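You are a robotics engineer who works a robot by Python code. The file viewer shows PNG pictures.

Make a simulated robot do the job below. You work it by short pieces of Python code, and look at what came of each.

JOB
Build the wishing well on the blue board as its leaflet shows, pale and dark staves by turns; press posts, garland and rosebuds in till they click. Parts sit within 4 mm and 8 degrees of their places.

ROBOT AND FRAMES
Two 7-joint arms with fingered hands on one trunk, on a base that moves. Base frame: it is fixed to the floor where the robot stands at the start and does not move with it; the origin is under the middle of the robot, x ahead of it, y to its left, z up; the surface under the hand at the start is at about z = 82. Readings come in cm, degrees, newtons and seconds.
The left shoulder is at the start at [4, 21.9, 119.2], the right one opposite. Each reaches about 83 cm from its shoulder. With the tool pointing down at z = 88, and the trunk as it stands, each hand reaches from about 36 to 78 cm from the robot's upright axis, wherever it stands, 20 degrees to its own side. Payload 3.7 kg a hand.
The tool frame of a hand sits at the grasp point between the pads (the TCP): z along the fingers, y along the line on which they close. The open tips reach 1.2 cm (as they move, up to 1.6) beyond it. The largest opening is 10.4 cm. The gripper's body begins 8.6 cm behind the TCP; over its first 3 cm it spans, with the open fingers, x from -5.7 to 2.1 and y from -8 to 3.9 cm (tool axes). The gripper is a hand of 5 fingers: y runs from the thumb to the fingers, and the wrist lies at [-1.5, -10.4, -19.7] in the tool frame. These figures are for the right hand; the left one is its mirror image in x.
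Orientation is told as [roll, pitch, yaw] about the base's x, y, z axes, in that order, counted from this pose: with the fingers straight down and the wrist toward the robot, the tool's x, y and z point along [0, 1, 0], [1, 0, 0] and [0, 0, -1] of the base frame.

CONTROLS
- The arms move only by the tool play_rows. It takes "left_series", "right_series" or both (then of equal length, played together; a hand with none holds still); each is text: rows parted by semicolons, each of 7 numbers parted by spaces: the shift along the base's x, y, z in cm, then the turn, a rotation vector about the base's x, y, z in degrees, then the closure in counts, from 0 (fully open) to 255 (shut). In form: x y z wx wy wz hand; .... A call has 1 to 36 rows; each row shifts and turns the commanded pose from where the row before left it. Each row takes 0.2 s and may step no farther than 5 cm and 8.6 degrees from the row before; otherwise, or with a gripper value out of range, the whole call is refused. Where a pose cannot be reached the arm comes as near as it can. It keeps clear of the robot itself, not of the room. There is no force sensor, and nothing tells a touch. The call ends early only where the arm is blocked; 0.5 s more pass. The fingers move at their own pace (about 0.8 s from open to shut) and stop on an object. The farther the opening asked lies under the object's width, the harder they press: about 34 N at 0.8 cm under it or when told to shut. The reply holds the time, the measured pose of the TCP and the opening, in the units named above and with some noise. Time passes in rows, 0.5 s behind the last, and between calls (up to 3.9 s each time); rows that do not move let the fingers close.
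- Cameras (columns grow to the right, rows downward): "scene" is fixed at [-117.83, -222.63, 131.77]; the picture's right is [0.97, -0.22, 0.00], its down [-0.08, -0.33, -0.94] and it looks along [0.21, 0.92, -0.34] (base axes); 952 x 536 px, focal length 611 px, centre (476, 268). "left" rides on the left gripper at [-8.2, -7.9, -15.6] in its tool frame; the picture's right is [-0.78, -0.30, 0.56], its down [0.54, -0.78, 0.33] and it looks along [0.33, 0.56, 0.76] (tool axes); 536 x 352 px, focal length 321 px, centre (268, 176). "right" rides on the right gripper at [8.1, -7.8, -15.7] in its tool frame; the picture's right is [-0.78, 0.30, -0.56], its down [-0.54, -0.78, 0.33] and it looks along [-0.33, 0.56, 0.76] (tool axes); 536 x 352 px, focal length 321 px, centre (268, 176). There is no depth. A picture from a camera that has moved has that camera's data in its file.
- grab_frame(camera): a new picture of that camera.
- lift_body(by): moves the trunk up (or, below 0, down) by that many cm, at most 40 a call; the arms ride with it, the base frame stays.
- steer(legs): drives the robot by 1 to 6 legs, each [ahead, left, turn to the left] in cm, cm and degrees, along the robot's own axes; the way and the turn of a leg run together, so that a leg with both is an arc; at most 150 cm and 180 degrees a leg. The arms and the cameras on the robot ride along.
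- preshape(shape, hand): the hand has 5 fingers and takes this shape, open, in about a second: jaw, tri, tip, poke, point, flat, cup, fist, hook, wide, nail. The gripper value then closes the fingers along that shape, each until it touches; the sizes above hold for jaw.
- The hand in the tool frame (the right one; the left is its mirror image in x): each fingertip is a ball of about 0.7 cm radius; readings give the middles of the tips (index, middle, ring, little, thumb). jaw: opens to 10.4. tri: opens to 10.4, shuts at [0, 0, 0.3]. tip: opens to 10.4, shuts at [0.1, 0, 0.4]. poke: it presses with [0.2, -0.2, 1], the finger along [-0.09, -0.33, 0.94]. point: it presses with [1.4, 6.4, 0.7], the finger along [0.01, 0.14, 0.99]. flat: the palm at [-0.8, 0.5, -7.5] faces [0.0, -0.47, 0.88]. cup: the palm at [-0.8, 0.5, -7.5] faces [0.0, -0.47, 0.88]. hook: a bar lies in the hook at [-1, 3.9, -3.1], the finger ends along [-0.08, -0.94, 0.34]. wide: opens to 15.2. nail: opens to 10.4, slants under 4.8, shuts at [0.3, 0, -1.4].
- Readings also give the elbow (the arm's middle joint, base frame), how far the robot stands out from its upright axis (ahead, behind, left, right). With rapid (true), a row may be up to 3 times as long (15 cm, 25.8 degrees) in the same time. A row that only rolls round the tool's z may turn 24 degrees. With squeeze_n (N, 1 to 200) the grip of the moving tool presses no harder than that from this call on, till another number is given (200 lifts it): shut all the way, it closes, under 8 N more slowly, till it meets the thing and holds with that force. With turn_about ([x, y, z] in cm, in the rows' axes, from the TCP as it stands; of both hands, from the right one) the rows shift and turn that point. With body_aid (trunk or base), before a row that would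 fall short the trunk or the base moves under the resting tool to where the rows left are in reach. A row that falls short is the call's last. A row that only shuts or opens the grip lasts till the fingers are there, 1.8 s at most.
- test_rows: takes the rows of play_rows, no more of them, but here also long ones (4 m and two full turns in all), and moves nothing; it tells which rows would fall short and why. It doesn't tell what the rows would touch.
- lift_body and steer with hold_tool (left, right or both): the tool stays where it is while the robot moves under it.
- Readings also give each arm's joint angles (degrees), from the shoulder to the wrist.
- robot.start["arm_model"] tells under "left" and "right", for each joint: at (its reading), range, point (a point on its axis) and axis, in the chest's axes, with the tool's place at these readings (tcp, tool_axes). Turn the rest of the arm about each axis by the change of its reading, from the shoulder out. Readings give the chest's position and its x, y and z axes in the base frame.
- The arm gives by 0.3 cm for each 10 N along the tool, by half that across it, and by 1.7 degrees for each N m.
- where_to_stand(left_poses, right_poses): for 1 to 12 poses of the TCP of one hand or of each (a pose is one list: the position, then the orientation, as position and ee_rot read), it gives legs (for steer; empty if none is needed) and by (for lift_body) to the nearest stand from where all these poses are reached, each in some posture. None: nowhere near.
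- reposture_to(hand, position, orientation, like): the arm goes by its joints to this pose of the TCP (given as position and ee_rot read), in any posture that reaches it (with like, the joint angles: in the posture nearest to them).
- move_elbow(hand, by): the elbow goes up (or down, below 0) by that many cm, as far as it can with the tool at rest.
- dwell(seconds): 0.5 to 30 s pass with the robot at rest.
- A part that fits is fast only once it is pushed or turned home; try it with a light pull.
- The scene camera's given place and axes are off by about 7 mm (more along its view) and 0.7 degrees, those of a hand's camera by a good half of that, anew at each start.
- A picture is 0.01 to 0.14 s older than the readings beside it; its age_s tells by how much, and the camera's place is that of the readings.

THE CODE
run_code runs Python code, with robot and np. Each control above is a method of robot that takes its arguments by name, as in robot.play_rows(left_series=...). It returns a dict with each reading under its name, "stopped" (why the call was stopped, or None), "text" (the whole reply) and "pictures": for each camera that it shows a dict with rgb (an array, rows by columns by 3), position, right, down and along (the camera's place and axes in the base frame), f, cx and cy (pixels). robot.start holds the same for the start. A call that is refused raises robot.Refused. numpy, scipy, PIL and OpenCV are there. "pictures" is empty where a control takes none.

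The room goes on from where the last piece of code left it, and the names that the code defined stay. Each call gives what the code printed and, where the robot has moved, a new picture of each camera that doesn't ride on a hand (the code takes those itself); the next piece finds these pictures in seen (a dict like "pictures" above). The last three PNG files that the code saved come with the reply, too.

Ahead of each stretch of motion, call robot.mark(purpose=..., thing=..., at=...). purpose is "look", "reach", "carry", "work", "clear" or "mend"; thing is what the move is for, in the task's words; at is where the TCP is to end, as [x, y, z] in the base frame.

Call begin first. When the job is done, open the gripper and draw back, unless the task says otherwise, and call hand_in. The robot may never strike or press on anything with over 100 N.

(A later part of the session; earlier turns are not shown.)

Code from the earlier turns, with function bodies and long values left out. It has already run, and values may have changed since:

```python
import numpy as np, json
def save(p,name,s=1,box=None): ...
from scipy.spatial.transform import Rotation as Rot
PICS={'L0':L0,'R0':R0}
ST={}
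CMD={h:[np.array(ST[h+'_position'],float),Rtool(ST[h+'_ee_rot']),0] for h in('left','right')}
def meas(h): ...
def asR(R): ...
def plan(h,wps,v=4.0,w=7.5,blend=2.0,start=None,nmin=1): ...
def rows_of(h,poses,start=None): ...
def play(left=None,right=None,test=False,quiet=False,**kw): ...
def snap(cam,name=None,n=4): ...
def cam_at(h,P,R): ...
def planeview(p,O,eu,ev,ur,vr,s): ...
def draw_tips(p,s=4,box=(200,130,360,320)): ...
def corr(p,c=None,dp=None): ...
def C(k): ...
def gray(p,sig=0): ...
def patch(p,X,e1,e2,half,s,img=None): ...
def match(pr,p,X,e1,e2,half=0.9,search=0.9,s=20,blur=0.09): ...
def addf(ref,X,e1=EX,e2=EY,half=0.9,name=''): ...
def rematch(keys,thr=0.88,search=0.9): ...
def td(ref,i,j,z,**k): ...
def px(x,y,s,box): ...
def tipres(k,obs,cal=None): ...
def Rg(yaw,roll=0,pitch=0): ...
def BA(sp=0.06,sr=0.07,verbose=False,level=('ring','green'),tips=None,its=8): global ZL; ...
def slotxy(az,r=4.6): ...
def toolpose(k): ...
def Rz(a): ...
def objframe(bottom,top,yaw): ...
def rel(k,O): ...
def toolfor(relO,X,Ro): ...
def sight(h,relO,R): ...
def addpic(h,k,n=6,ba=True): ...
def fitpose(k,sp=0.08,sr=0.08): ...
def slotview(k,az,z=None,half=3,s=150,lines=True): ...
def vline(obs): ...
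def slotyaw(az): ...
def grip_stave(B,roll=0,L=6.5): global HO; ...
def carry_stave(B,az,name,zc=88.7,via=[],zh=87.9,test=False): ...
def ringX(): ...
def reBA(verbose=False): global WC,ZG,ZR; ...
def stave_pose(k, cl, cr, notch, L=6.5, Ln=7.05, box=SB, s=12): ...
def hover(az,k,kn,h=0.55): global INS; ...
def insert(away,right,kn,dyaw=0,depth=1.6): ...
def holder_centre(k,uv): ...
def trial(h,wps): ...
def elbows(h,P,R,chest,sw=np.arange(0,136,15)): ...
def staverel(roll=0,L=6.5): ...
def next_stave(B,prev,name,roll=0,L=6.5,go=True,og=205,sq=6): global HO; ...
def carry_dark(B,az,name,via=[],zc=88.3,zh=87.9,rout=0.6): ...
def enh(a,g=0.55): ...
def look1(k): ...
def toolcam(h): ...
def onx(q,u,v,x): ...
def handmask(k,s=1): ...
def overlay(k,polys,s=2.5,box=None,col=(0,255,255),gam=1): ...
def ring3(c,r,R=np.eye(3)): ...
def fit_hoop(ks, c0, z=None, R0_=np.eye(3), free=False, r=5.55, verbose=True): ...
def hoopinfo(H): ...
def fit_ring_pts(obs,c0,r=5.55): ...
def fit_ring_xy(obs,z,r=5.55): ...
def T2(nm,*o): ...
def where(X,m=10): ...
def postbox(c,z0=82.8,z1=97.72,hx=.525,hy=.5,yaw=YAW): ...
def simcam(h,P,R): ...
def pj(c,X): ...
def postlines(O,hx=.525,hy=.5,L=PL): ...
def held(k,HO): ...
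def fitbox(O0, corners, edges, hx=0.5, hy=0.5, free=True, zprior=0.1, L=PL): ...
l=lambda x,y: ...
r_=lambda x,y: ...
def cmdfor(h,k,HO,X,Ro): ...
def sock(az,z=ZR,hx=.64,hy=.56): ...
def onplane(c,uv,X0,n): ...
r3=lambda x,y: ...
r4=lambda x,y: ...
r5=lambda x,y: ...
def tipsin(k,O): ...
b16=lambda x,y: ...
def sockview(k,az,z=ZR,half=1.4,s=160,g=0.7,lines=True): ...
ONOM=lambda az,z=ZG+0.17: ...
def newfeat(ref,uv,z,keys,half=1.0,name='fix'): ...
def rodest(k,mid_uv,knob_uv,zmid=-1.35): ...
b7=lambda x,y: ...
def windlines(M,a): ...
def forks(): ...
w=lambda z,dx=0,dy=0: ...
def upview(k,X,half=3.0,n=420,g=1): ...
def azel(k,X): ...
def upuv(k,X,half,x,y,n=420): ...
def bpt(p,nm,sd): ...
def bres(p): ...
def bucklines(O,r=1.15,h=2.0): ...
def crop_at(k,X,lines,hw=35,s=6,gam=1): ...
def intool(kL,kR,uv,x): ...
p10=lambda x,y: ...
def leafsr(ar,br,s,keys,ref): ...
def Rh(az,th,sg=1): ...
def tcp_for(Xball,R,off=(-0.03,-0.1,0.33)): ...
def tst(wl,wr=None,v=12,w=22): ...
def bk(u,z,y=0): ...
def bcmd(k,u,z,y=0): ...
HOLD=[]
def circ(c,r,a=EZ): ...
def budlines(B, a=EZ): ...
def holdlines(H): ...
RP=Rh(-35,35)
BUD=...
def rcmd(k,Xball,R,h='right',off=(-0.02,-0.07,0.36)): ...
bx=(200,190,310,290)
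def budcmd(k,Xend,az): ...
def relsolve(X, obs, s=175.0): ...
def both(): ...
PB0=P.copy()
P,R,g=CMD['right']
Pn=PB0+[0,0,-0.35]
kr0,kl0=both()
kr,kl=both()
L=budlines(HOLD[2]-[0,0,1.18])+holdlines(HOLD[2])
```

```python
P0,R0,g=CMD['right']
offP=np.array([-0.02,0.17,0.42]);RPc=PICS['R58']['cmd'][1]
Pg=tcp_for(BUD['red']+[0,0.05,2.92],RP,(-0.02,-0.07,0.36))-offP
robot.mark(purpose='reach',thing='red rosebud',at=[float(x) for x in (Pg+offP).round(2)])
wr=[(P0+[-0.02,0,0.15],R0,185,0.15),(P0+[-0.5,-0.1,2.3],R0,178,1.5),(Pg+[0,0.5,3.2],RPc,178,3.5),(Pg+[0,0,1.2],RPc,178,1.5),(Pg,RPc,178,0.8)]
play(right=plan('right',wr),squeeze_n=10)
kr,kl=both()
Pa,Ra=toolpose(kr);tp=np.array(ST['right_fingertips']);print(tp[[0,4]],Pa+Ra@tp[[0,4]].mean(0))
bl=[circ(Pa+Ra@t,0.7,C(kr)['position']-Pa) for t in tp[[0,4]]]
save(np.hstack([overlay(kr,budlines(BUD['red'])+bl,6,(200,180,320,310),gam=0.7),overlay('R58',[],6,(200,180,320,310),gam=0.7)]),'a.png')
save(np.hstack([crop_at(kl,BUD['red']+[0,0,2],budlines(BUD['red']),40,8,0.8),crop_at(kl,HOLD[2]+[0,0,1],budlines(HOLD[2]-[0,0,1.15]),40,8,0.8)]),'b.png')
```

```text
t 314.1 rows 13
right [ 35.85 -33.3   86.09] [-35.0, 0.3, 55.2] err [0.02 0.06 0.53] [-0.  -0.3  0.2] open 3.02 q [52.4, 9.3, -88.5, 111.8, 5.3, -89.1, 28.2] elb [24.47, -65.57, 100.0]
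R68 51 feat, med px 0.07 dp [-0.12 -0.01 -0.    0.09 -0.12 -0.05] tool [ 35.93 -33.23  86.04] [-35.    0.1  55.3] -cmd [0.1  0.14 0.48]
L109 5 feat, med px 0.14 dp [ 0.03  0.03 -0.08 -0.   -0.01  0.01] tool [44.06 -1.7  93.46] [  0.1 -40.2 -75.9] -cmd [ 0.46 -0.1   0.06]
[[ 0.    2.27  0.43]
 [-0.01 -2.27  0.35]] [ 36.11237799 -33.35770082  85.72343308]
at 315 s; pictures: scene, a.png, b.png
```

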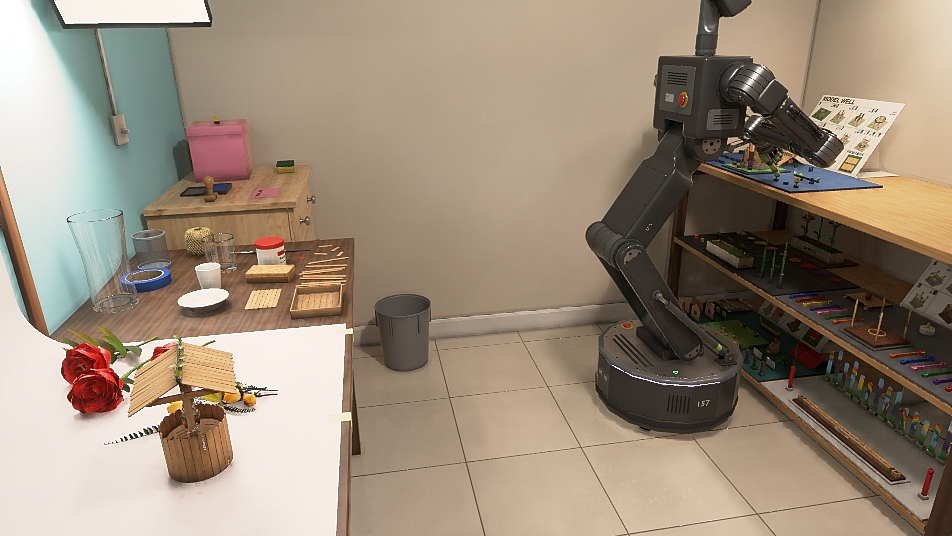

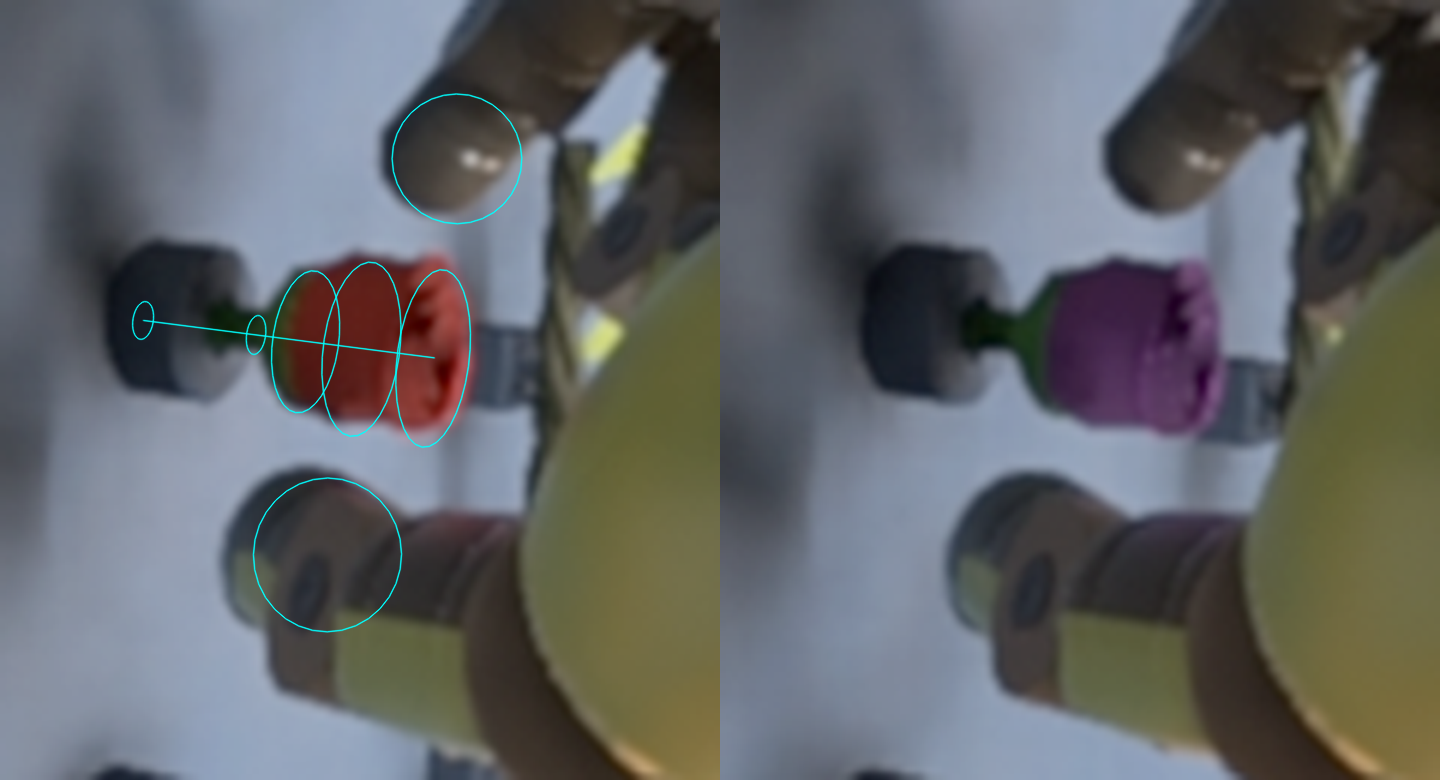

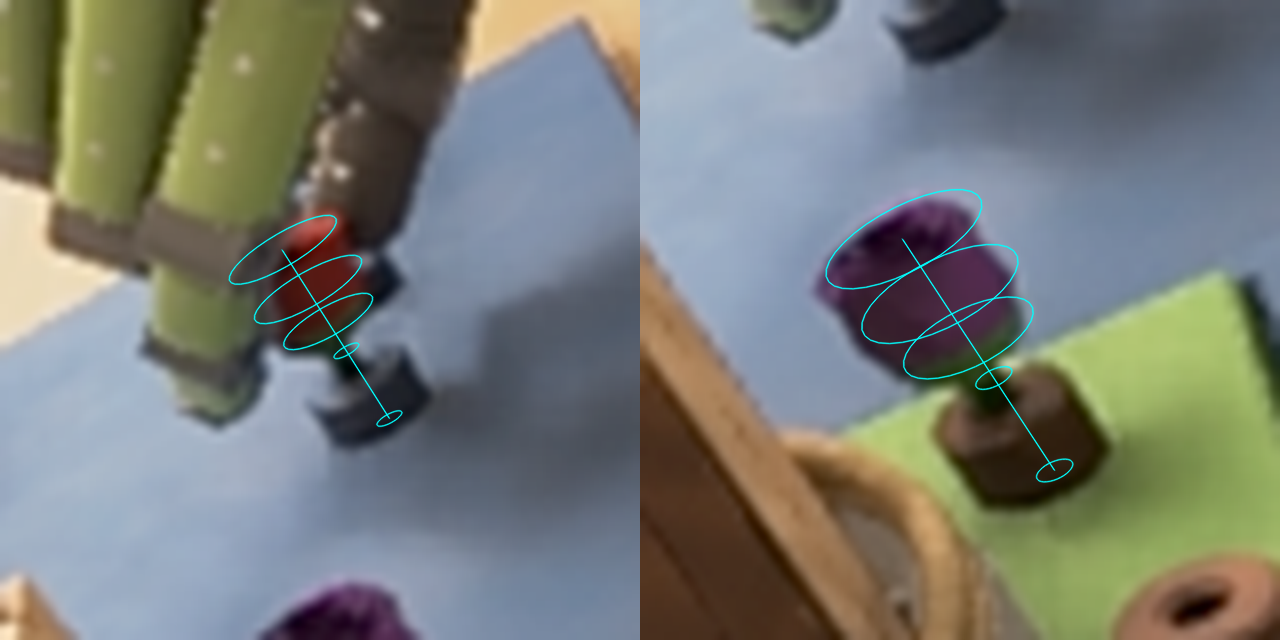

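```python
P,R,g=CMD['right'];P=P+[-0.1,0.04,-0.08]
play(right=[[P,R,190],[P,R,255]],squeeze_n=6,quiet=True)
print(ST['right_fingertips'],ST['right_opening'])
addpic('right','R68b');HBUD=rel('R68b',(BUD['red']+[0,0.08,0],Rz(-35)));print(HBUD[0])
def hov(H,az,h):
    Pt,Rt=toolfor(HBUD,H+[0,0,h],Rz(az));return Pt-[0.02,-0.04,0.42],Rot.from_rotvec([-0.2,0.4,-0.15],degrees=True).as_matrix()@Rt
Pq,Rq=hov(HOLD[1],0,0.35)
robot.mark(purpose='carry',thing='red rosebud',at=[float(x) for x in (Pq+[0,0,-1.0]).round(2)])
wr=[(P+[0,0,1.2],R,255,0.5),(P+[-0.2,0.3,3.5],R,255,1.5),(np.array([34.8,-22,P[2]+5.9]),Rh(-12,35),255,3.5),(Pq+[-0.1,-0.8,3.0],Rq,255,3.0),(Pq+[0,0,0.8],Rq,255,1.5),(Pq,Rq,255,0.5)]
play(right=plan('right',wr))
kr,kl=both();print(ST['right_fingertips'])
save(np.hstack([upview(k,HOLD[1]+[0,0,0.8],2,700,0.7) for k in(kr,kl)]),'b.png')
save(np.hstack([overlay(k,[],5,bx,gam=0.7) for k in('R68b',kr)]),'a.png')
```

```text
[[0.11, 1.29, 0.43], [-0.8, -0.33, -5.27], [-2.54, -0.7, -5.99], [-3.63, -0.78, -6.55], [-0.04, -1.58, 0.17]] 1.54
R68b 51 feat, med px 0.06 dp [-0.09  0.04  0.01  0.04 -0.05  0.06] tool [ 35.9  -33.19  85.9 ] [-35.    0.1  55.3] -cmd [0.17 0.13 0.42]
[ 1.6843482  -0.09849117  2.63499504]
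t 319.6 rows 15
right [ 35.12 -12.22  88.28] [-34.9, 0.2, 90.1] err [0.04 0.05 0.33] [ 0.1 -0.3 -0. ] open 1.54 q [59.9, -14.5, -88.4, 82.2, 23.9, -59.5, 1.3] elb [25.69, -52.38, 104.13]
few features 0
L110 5 feat, med px 0.13 dp [ 0.04  0.04 -0.09  0.   -0.01  0.  ] tool [44.07 -1.68 93.45] [  0.1 -40.2 -75.9] -cmd [ 0.47 -0.08  0.05]
[[0.11, 1.29, 0.43], [-0.78, -0.21, -5.87], [-2.53, -0.51, -6.58], [-3.66, -0.61, -6.96], [-0.04, -1.58, 0.17]]
at 320 s; pictures: scene, b.png, a.png
```

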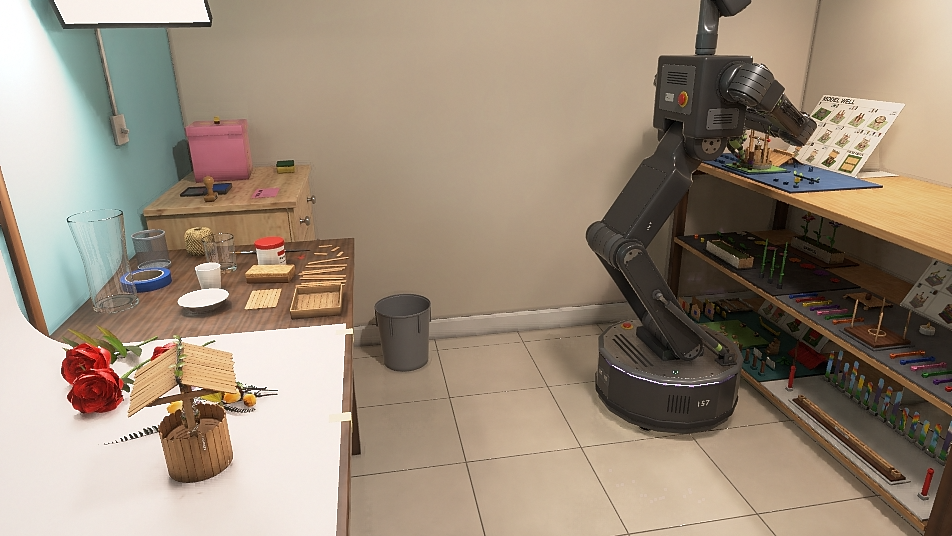

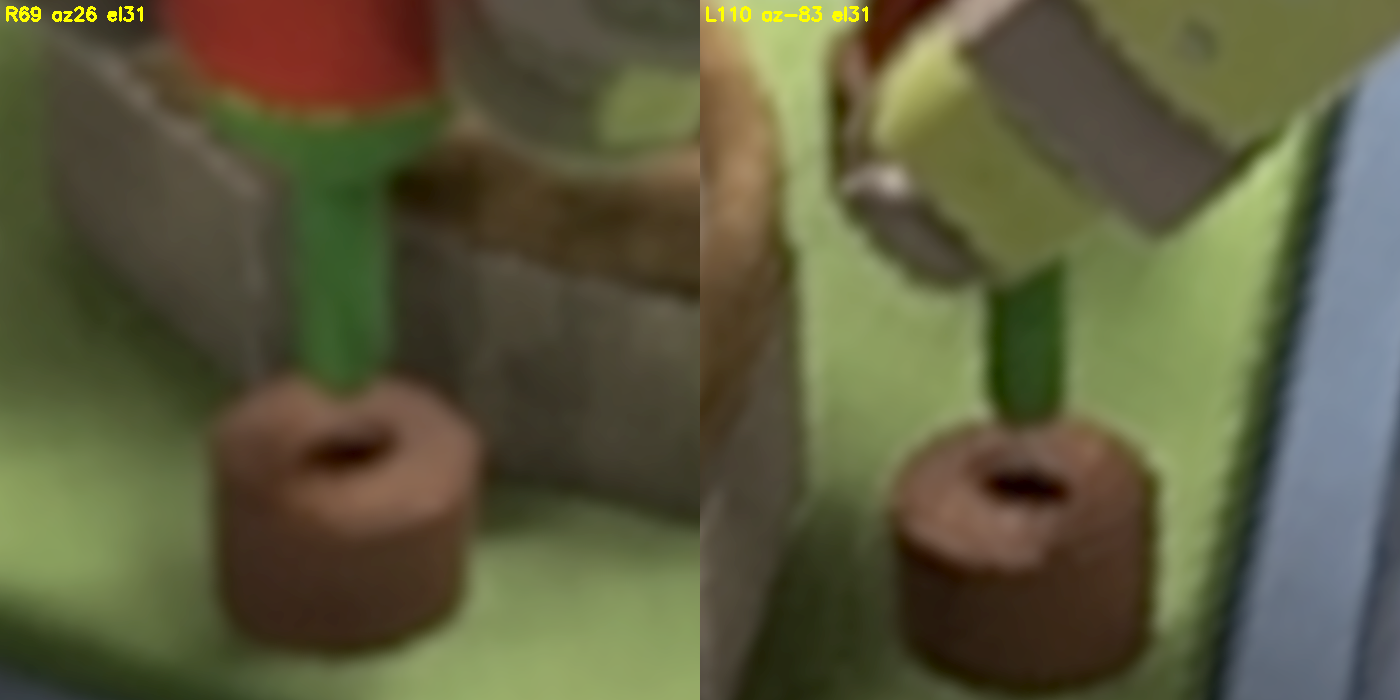

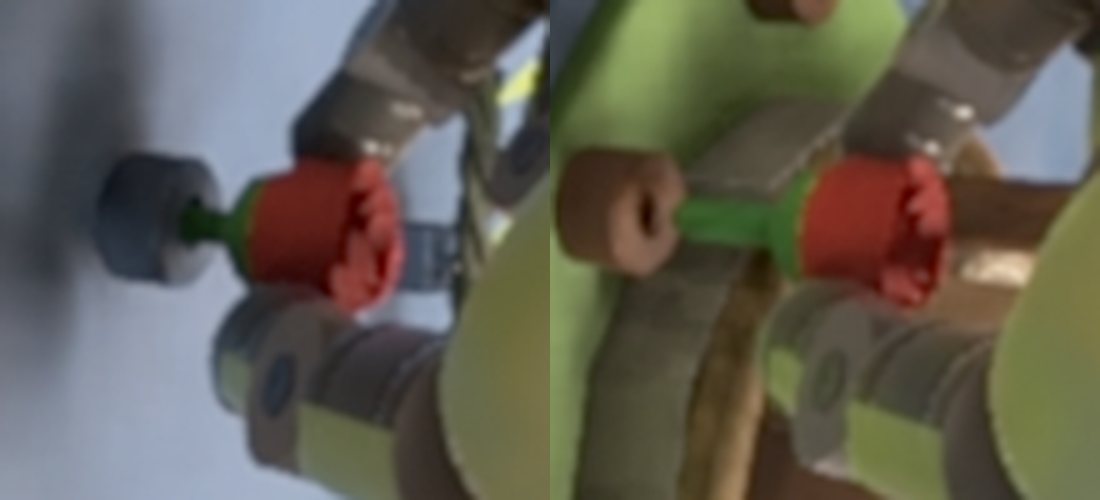

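```python
P,R,g=CMD['right']
play(right=plan('right',[(P+[0.0,0.0,-1.0],R,None,0.3)],blend=1))
kr,kl=both()
save(np.hstack([upview(k,HOLD[1]+[0,0,0.8],2,700,0.7) for k in(kr,kl)]),'b.png')
save(np.hstack([overlay(k,[],5,bx,gam=0.7) for k in('R69',kr)]),'a.png');print(ST['right_fingertips'])
```

```text
t 321.1 rows 4
right [ 35.11 -12.4   87.22] [-34.8, 0.2, 90.1] err [ 0.03 -0.13  0.27] [ 0.1 -0.2 -0. ] open 1.53 q [58.8, -14.6, -89.1, 81.0, 22.9, -58.2, 1.4] elb [25.42, -52.08, 103.79]
few features 2
L111 5 feat, med px 0.14 dp [ 0.04  0.04 -0.08 -0.   -0.01  0.  ] tool [44.07 -1.69 93.46] [  0.1 -40.2 -75.9] -cmd [ 0.47 -0.09  0.06]
[[0.11, 1.29, 0.43], [-0.78, -0.21, -5.87], [-2.53, -0.51, -6.58], [-3.66, -0.61, -6.96], [-0.04, -1.58, 0.17]]
at 322 s; pictures: scene, b.png, a.png
```

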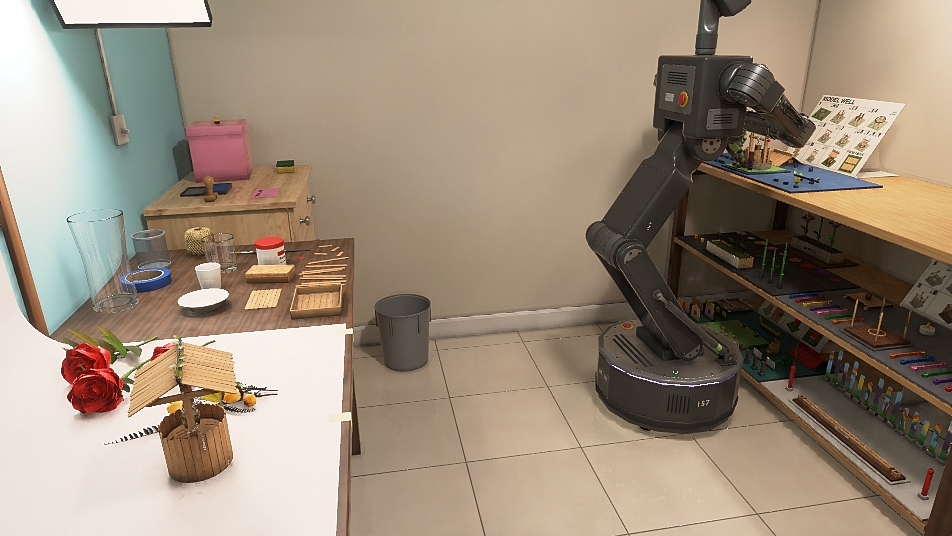

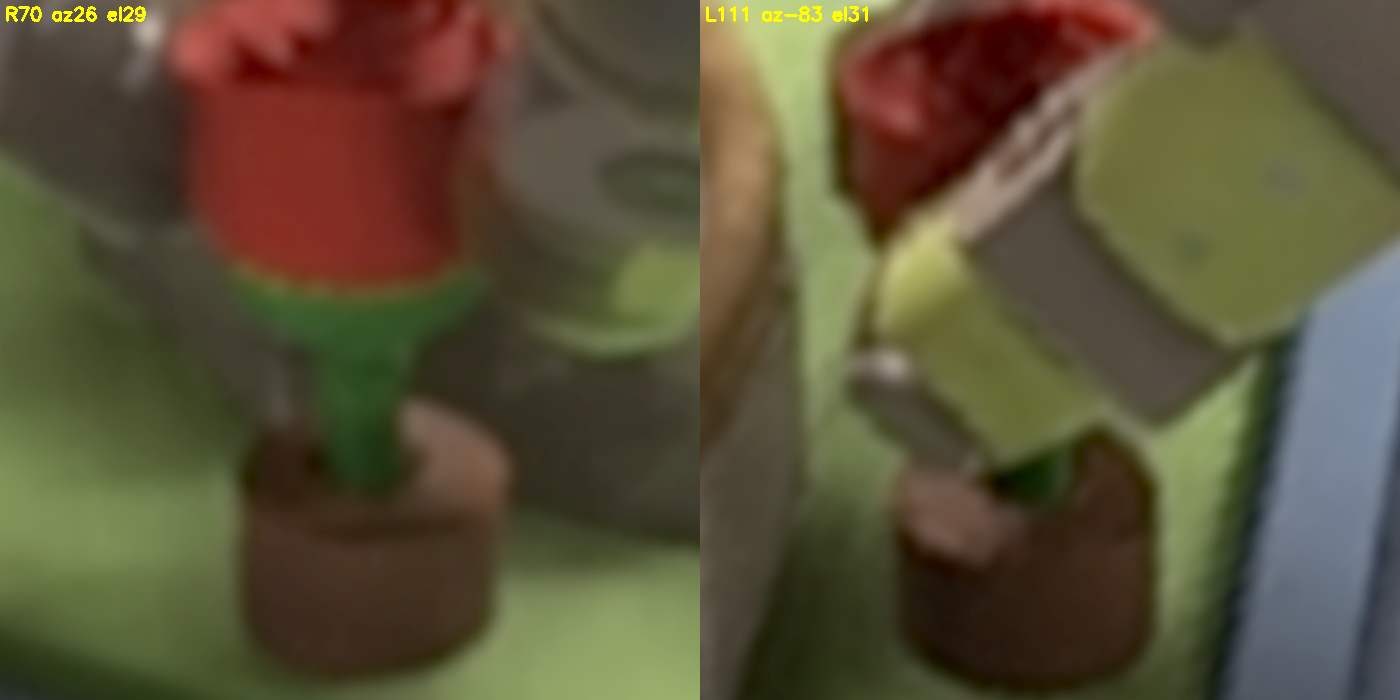

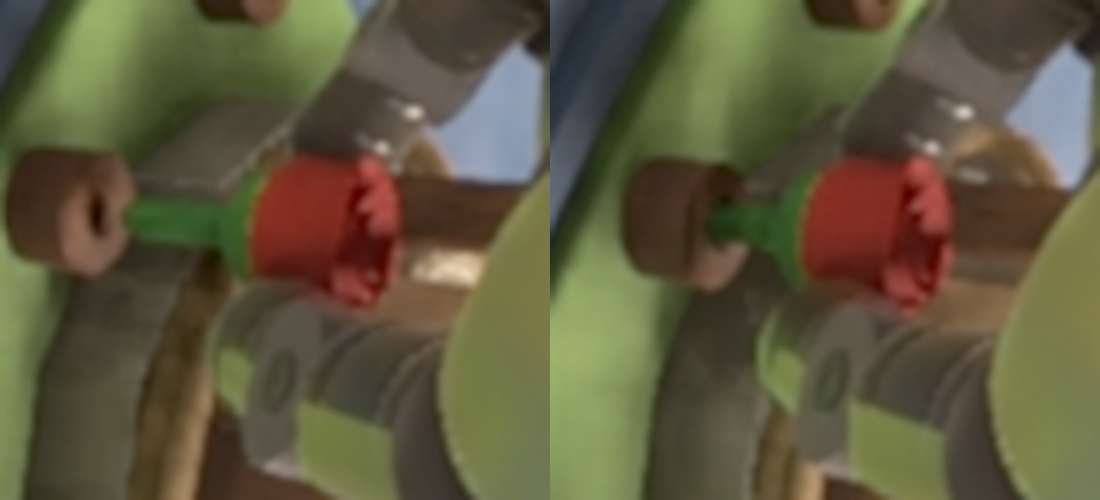

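```python
P,R,g=CMD['right'];PB0=P.copy()
robot.mark(purpose='work',thing='red rosebud',at=[35.1,-12.35,86.7])
play(right=[[P,R,255]]+plan('right',[(P+[-0.02,-0.02,-1.05],R,None,0.25)],blend=1),squeeze_n=12)
kr,kl=both()
save(np.hstack([upview(k,HOLD[1]+[0,0,0.8],2,700,0.7) for k in(kr,kl)]),'b.png')
save(np.hstack([overlay(k,[],5,bx,gam=0.7) for k in('R70',kr)]),'a.png');print(ST['right_fingertips'])
```

```text
t 323.1 rows 6
right [ 35.07 -12.29  86.74] [-35.2, -0.3, 90.3] err [ 0.01 -0.    0.84] [ 0.6 -0.6  0.1] open 1.41 q [58.1, -14.4, -89.5, 80.4, 21.9, -57.2, 1.5] elb [25.26, -52.32, 103.55]
R71 4 feat, med px 0.07 dp [-0.01  0.07 -0.02 -0.    0.02  0.08] tool [ 35.15 -12.11  86.78] [-35.3  -0.3  90.3] -cmd [0.09 0.18 0.87]
L112 5 feat, med px 0.14 dp [ 0.04  0.03 -0.09 -0.   -0.01  0.01] tool [44.04 -1.73 93.47] [  0.1 -40.2 -76. ] -cmd [ 0.44 -0.13  0.07]
[[0.15, 1.22, 0.38], [-0.78, -0.17, -5.84], [-2.54, -0.44, -6.56], [-3.66, -0.61, -6.96], [-0.09, -1.59, 0.32]]
at 324 s; pictures: scene, b.png, a.png
```

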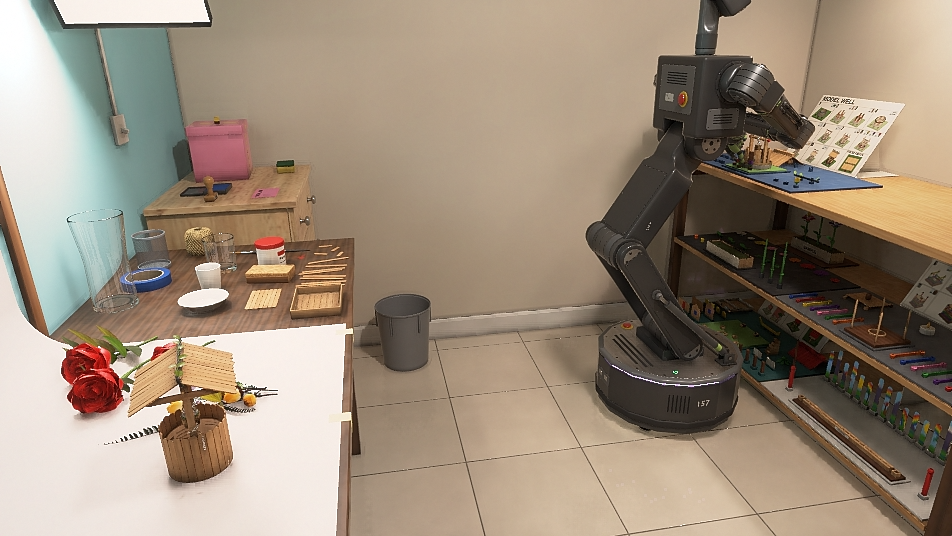

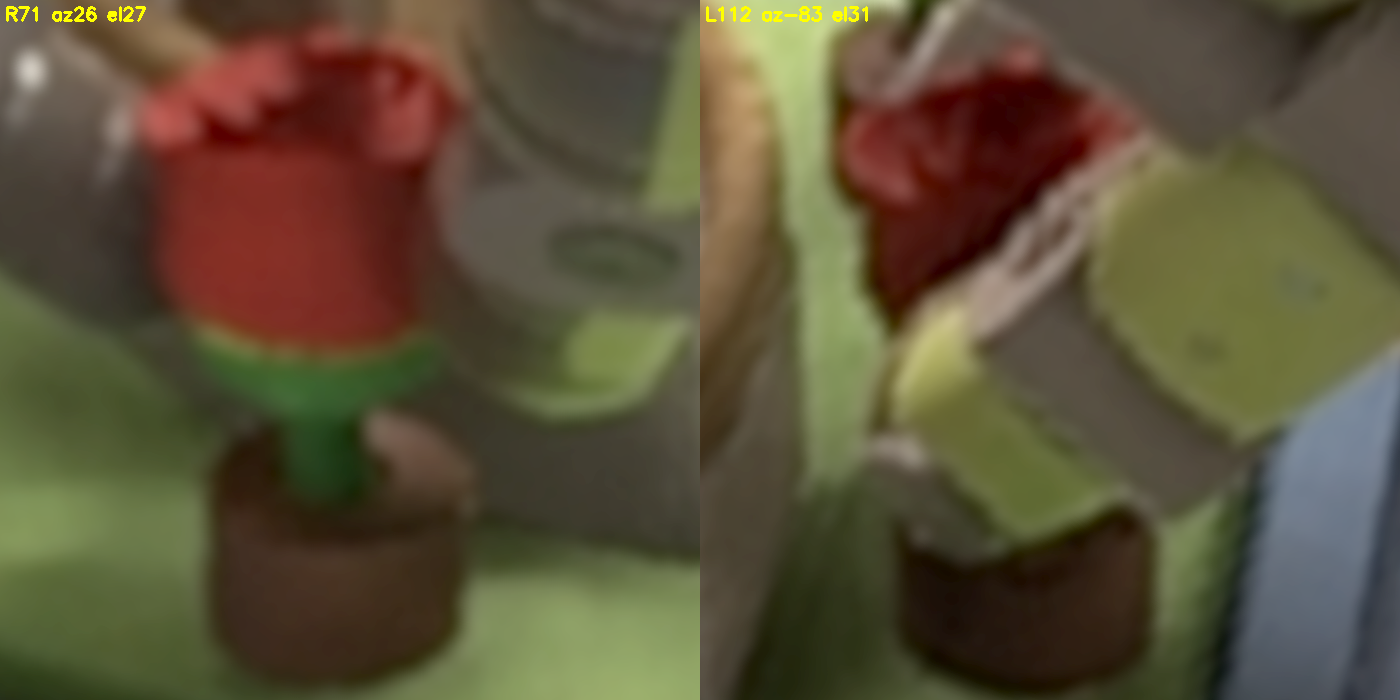

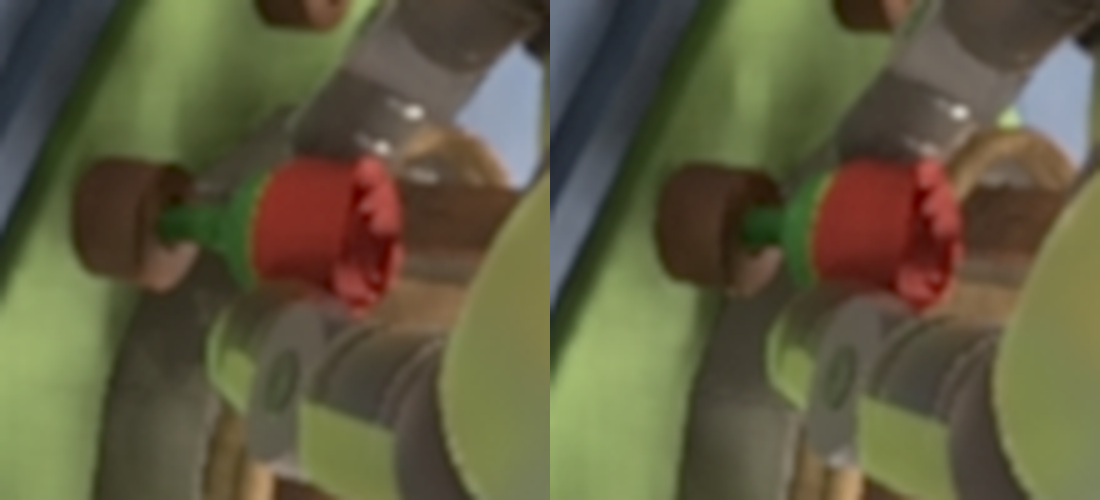

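```python
P,R,g=CMD['right']
play(right=plan('right',[(P+[0,0,0.55],R,None,0.3)],blend=1),quiet=True)
P,R,g=CMD['right']
play(right=[[P,R,255],[P,R,255]]+plan('right',[(P+[0,0,0.6],R,None,0.2)],blend=1),squeeze_n=2)
kr,kl=both()
save(np.hstack([upview(k,HOLD[1]+[0,0,0.8],2,700,0.7) for k in(kr,kl)]),'b.png');print(ST['right_fingertips'])
```

```text
t 326.1 rows 6
right [ 35.26 -12.32  87.23] [-35.0, 0.2, 90.1] err [ 0.2  -0.03  0.18] [ 0.1 -0.4 -0. ] open 1.47 q [59.8, -14.4, -89.9, 81.2, 23.4, -57.9, 2.4] elb [25.66, -52.5, 103.96]
few features 2
L113 5 feat, med px 0.14 dp [ 0.04  0.04 -0.08  0.   -0.01  0.  ] tool [44.09 -1.68 93.45] [  0.1 -40.2 -75.9] -cmd [ 0.49 -0.08  0.05]
[[0.05, 1.26, 0.38], [-0.69, -0.28, -5.18], [-2.54, -0.75, -5.95], [-3.65, -0.68, -6.59], [0.13, -1.63, 0.3]]
at 327 s; pictures: scene, b.png
```

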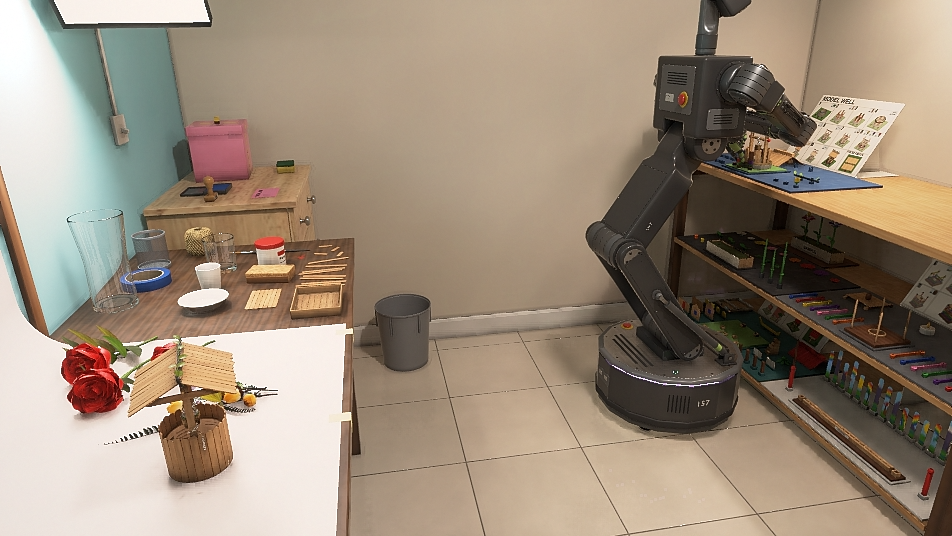

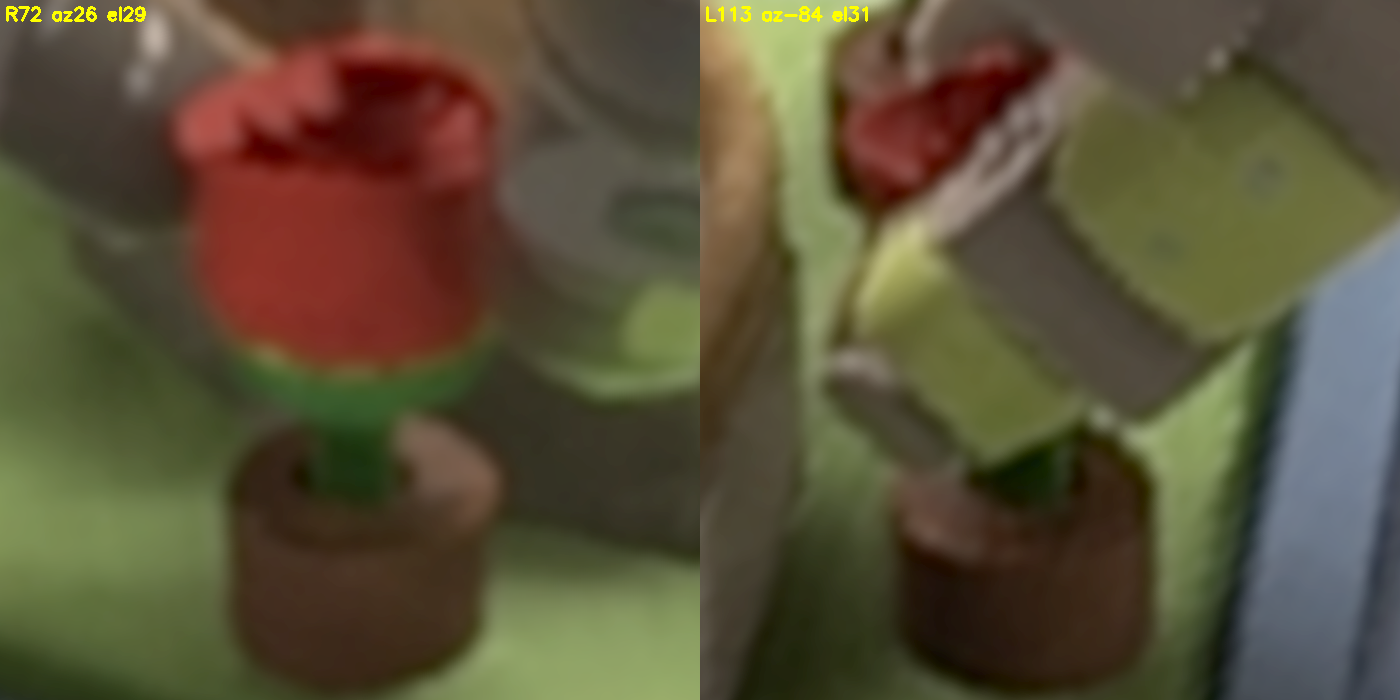

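```python
P0,R0,g=CMD['right']
offP=np.array([0.06,0.17,0.45])
Pg=tcp_for(BUD['yellow']+[0,0.05,2.88],RP,(-0.02,-0.07,0.36))-offP
robot.mark(purpose='reach',thing='yellow rosebud',at=[float(x) for x in (Pg+offP).round(2)])
wr=[(P0+[-0.02,0,0.15],R0,185,0.15),(P0+[-0.5,-0.1,2.6],R0,178,1.5),(np.array([34.8,-25,90.2]),Rh(-15,35),178,4),(Pg+[0,0.5,3.2],RPc,178,4),(Pg+[0,0,1.2],RPc,178,1.5),(Pg,RPc,178,0.8)]
play(right=plan('right',wr),squeeze_n=10)
kr,kl=both()
Pa,Ra=toolpose(kr);tp=np.array(ST['right_fingertips']);print(tp[[0,4]],Pa+Ra@tp[[0,4]].mean(0))
bl=[circ(Pa+Ra@t,0.7,C(kr)['position']-Pa) for t in tp[[0,4]]]
save(np.hstack([overlay(kr,budlines(BUD['yellow'])+bl,6,(200,180,320,310),gam=0.7),overlay('R68',[],6,(200,180,320,310),gam=0.7)]),'a.png')
save(PICS[kl],'b.png',2)
```

```text
t 330.5 rows 15
right [ 35.44 -44.38  85.81] [-34.8, 0.2, 55.1] err [ 0.15 -0.03  0.32] [ 0.2 -0.2  0.1] open 2.91 q [50.2, 30.5, -86.9, 126.9, 4.6, -83.1, 26.4] elb [21.04, -76.58, 101.28]
R73 57 feat, med px 0.09 dp [-0.02  0.02  0.02  0.03 -0.01  0.03] tool [ 35.55 -44.28  85.86] [-35.    0.   55.2] -cmd [0.26 0.07 0.37]
L114 5 feat, med px 0.14 dp [ 0.03  0.04 -0.08 -0.   -0.01  0.01] tool [44.05 -1.7  93.45] [  0.1 -40.2 -75.9] -cmd [ 0.45 -0.1   0.05]
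[[ 0.03  2.16  0.37]
 [ 0.16 -2.29  0.24]] [ 35.59344442 -44.38981481  85.55692106]
at 331 s; pictures: scene, a.png, b.png
```

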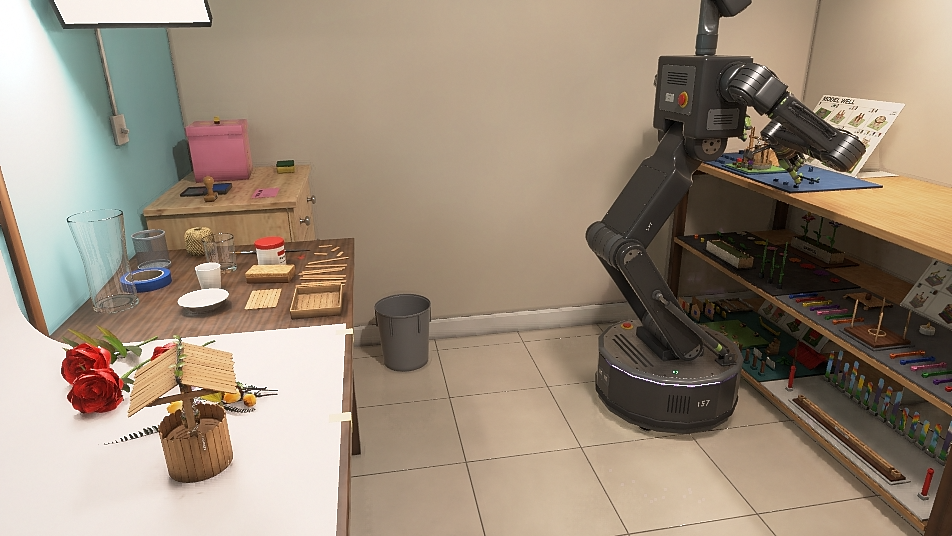

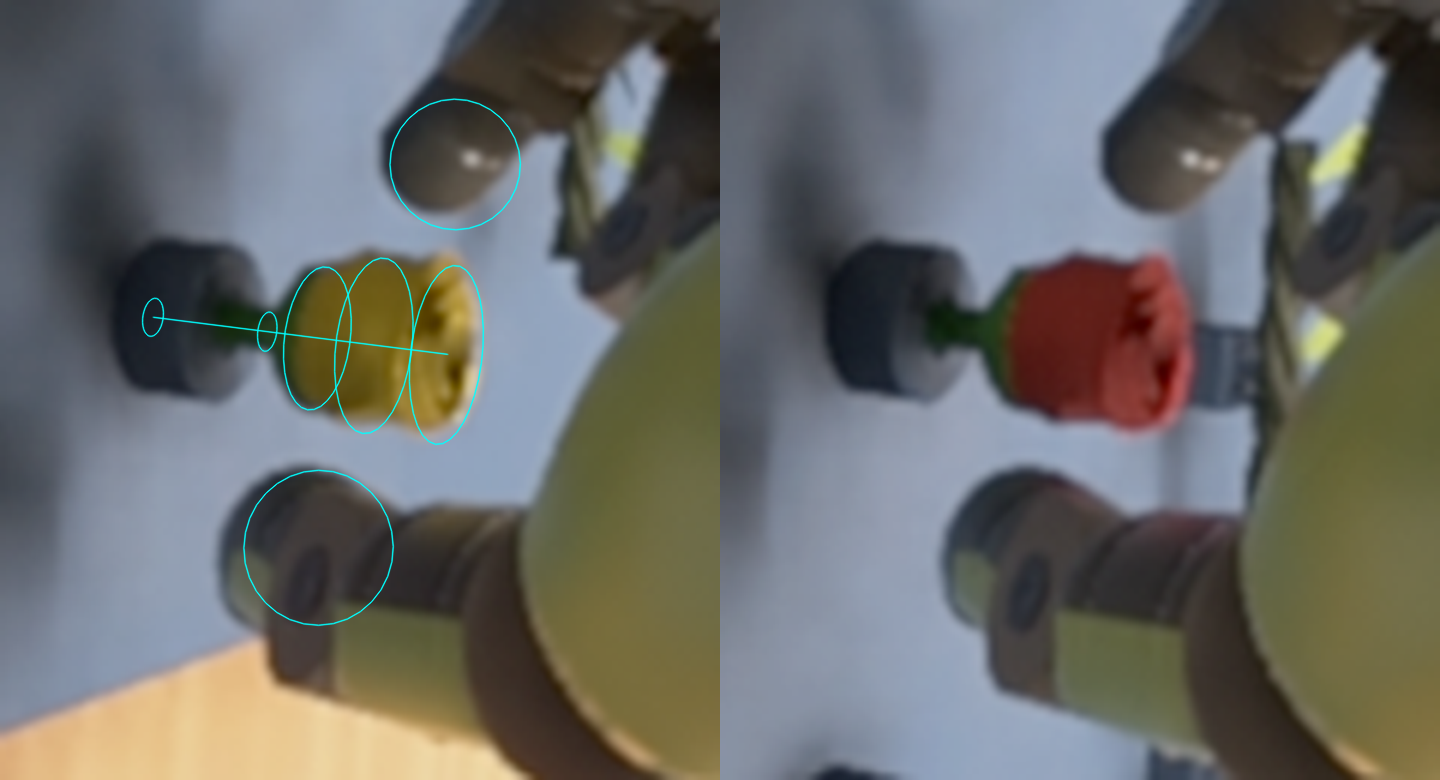

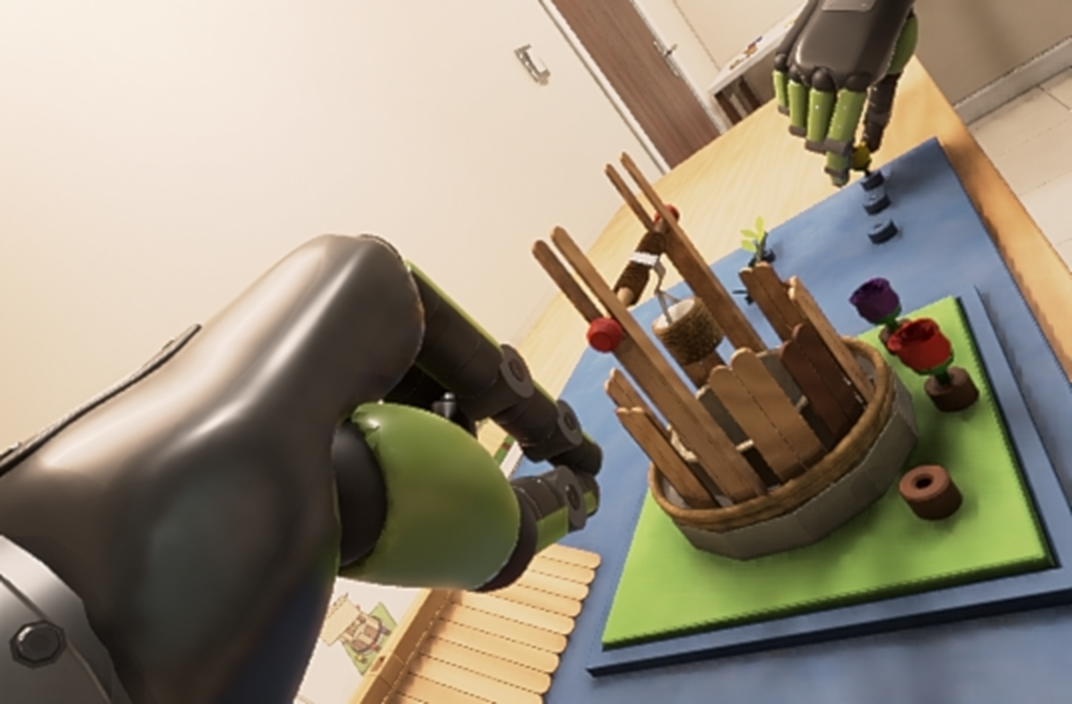

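```python
P,R,g=CMD['right']
play(right=[[P,R,255]],squeeze_n=6,quiet=True)
print(ST['right_fingertips'],ST['right_opening'])
addpic('right','R73b');HBUD=rel('R73b',(BUD['yellow']+[0,0.08,0],Rz(-35)));print(HBUD[0])
Pq,Rq=hov(HOLD[0],-7,0.3)
robot.mark(purpose='carry',thing='yellow rosebud',at=[float(x) for x in (Pq+[0,0,-1.0]).round(2)])
wr=[(P+[0,0,1.2],R,255,0.5),(P+[-0.2,0.5,3.5],R,255,1.5),(np.array([34.6,-24,P[2]+6.0]),Rh(-15,35),255,4),(np.array([34.6,-11,P[2]+6.0]),Rq,255,3.5),(Pq+[-0.3,-0.2,2.6],Rq,255,2.2),(Pq+[0,0,0.8],Rq,255,1.3),(Pq,Rq,255,0.5)]
play(right=plan('right',wr))
kr,kl=both();print(ST['right_fingertips'])
save(np.hstack([upview(k,HOLD[0]+[0,0,0.8],2,700,0.7) for k in(kr,kl)]),'b.png')
save(np.hstack([overlay(k,[],5,bx,gam=0.7) for k in('R73b',kr)]),'a.png');save(PICS[kr],'c.png',2)
```

```text
[[0.13, 1.33, 0.44], [-0.86, -0.26, -5.26], [-2.54, -0.74, -6.05], [-3.61, -0.75, -6.64], [0.07, -1.37, 0.34]] 1.19
R73b 58 feat, med px 0.09 dp [-0.03  0.02  0.02  0.04 -0.01  0.03] tool [ 35.53 -44.26  85.86] [-35.   -0.   55.2] -cmd [0.24 0.09 0.36]
[ 1.75450944 -0.08470809  2.5292213 ]
t 336.0 rows 19
right [35.36 -9.81 91.61] [-35.0, 0.0, 83.1] err [-1.47 -2.65  3.77] [ 0.2 -0.4  0. ] open 1.2 q [66.4, -21.7, -89.7, 76.6, 25.4, -64.4, 10.7] elb [25.83, -48.6, 107.94]
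R74 6 feat, med px 0.03 dp [-0.01  0.04 -0.04 -0.    0.04  0.05] tool [35.36 -9.72 91.7 ] [-34.9  -0.2  83.1] -cmd [-1.47 -2.56  3.86]
L115 5 feat, med px 0.13 dp [ 0.04  0.04 -0.09  0.   -0.01  0.01] tool [44.07 -1.67 93.44] [  0.1 -40.2 -75.9] -cmd [ 0.47 -0.07  0.04]
[[0.16, 1.47, 0.34], [-0.84, -0.22, -5.84], [-2.63, -0.51, -6.53], [-3.65, -0.53, -6.99], [0.04, -1.36, 0.4]]
at 337 s; pictures: scene, b.png, a.png, c.png
```

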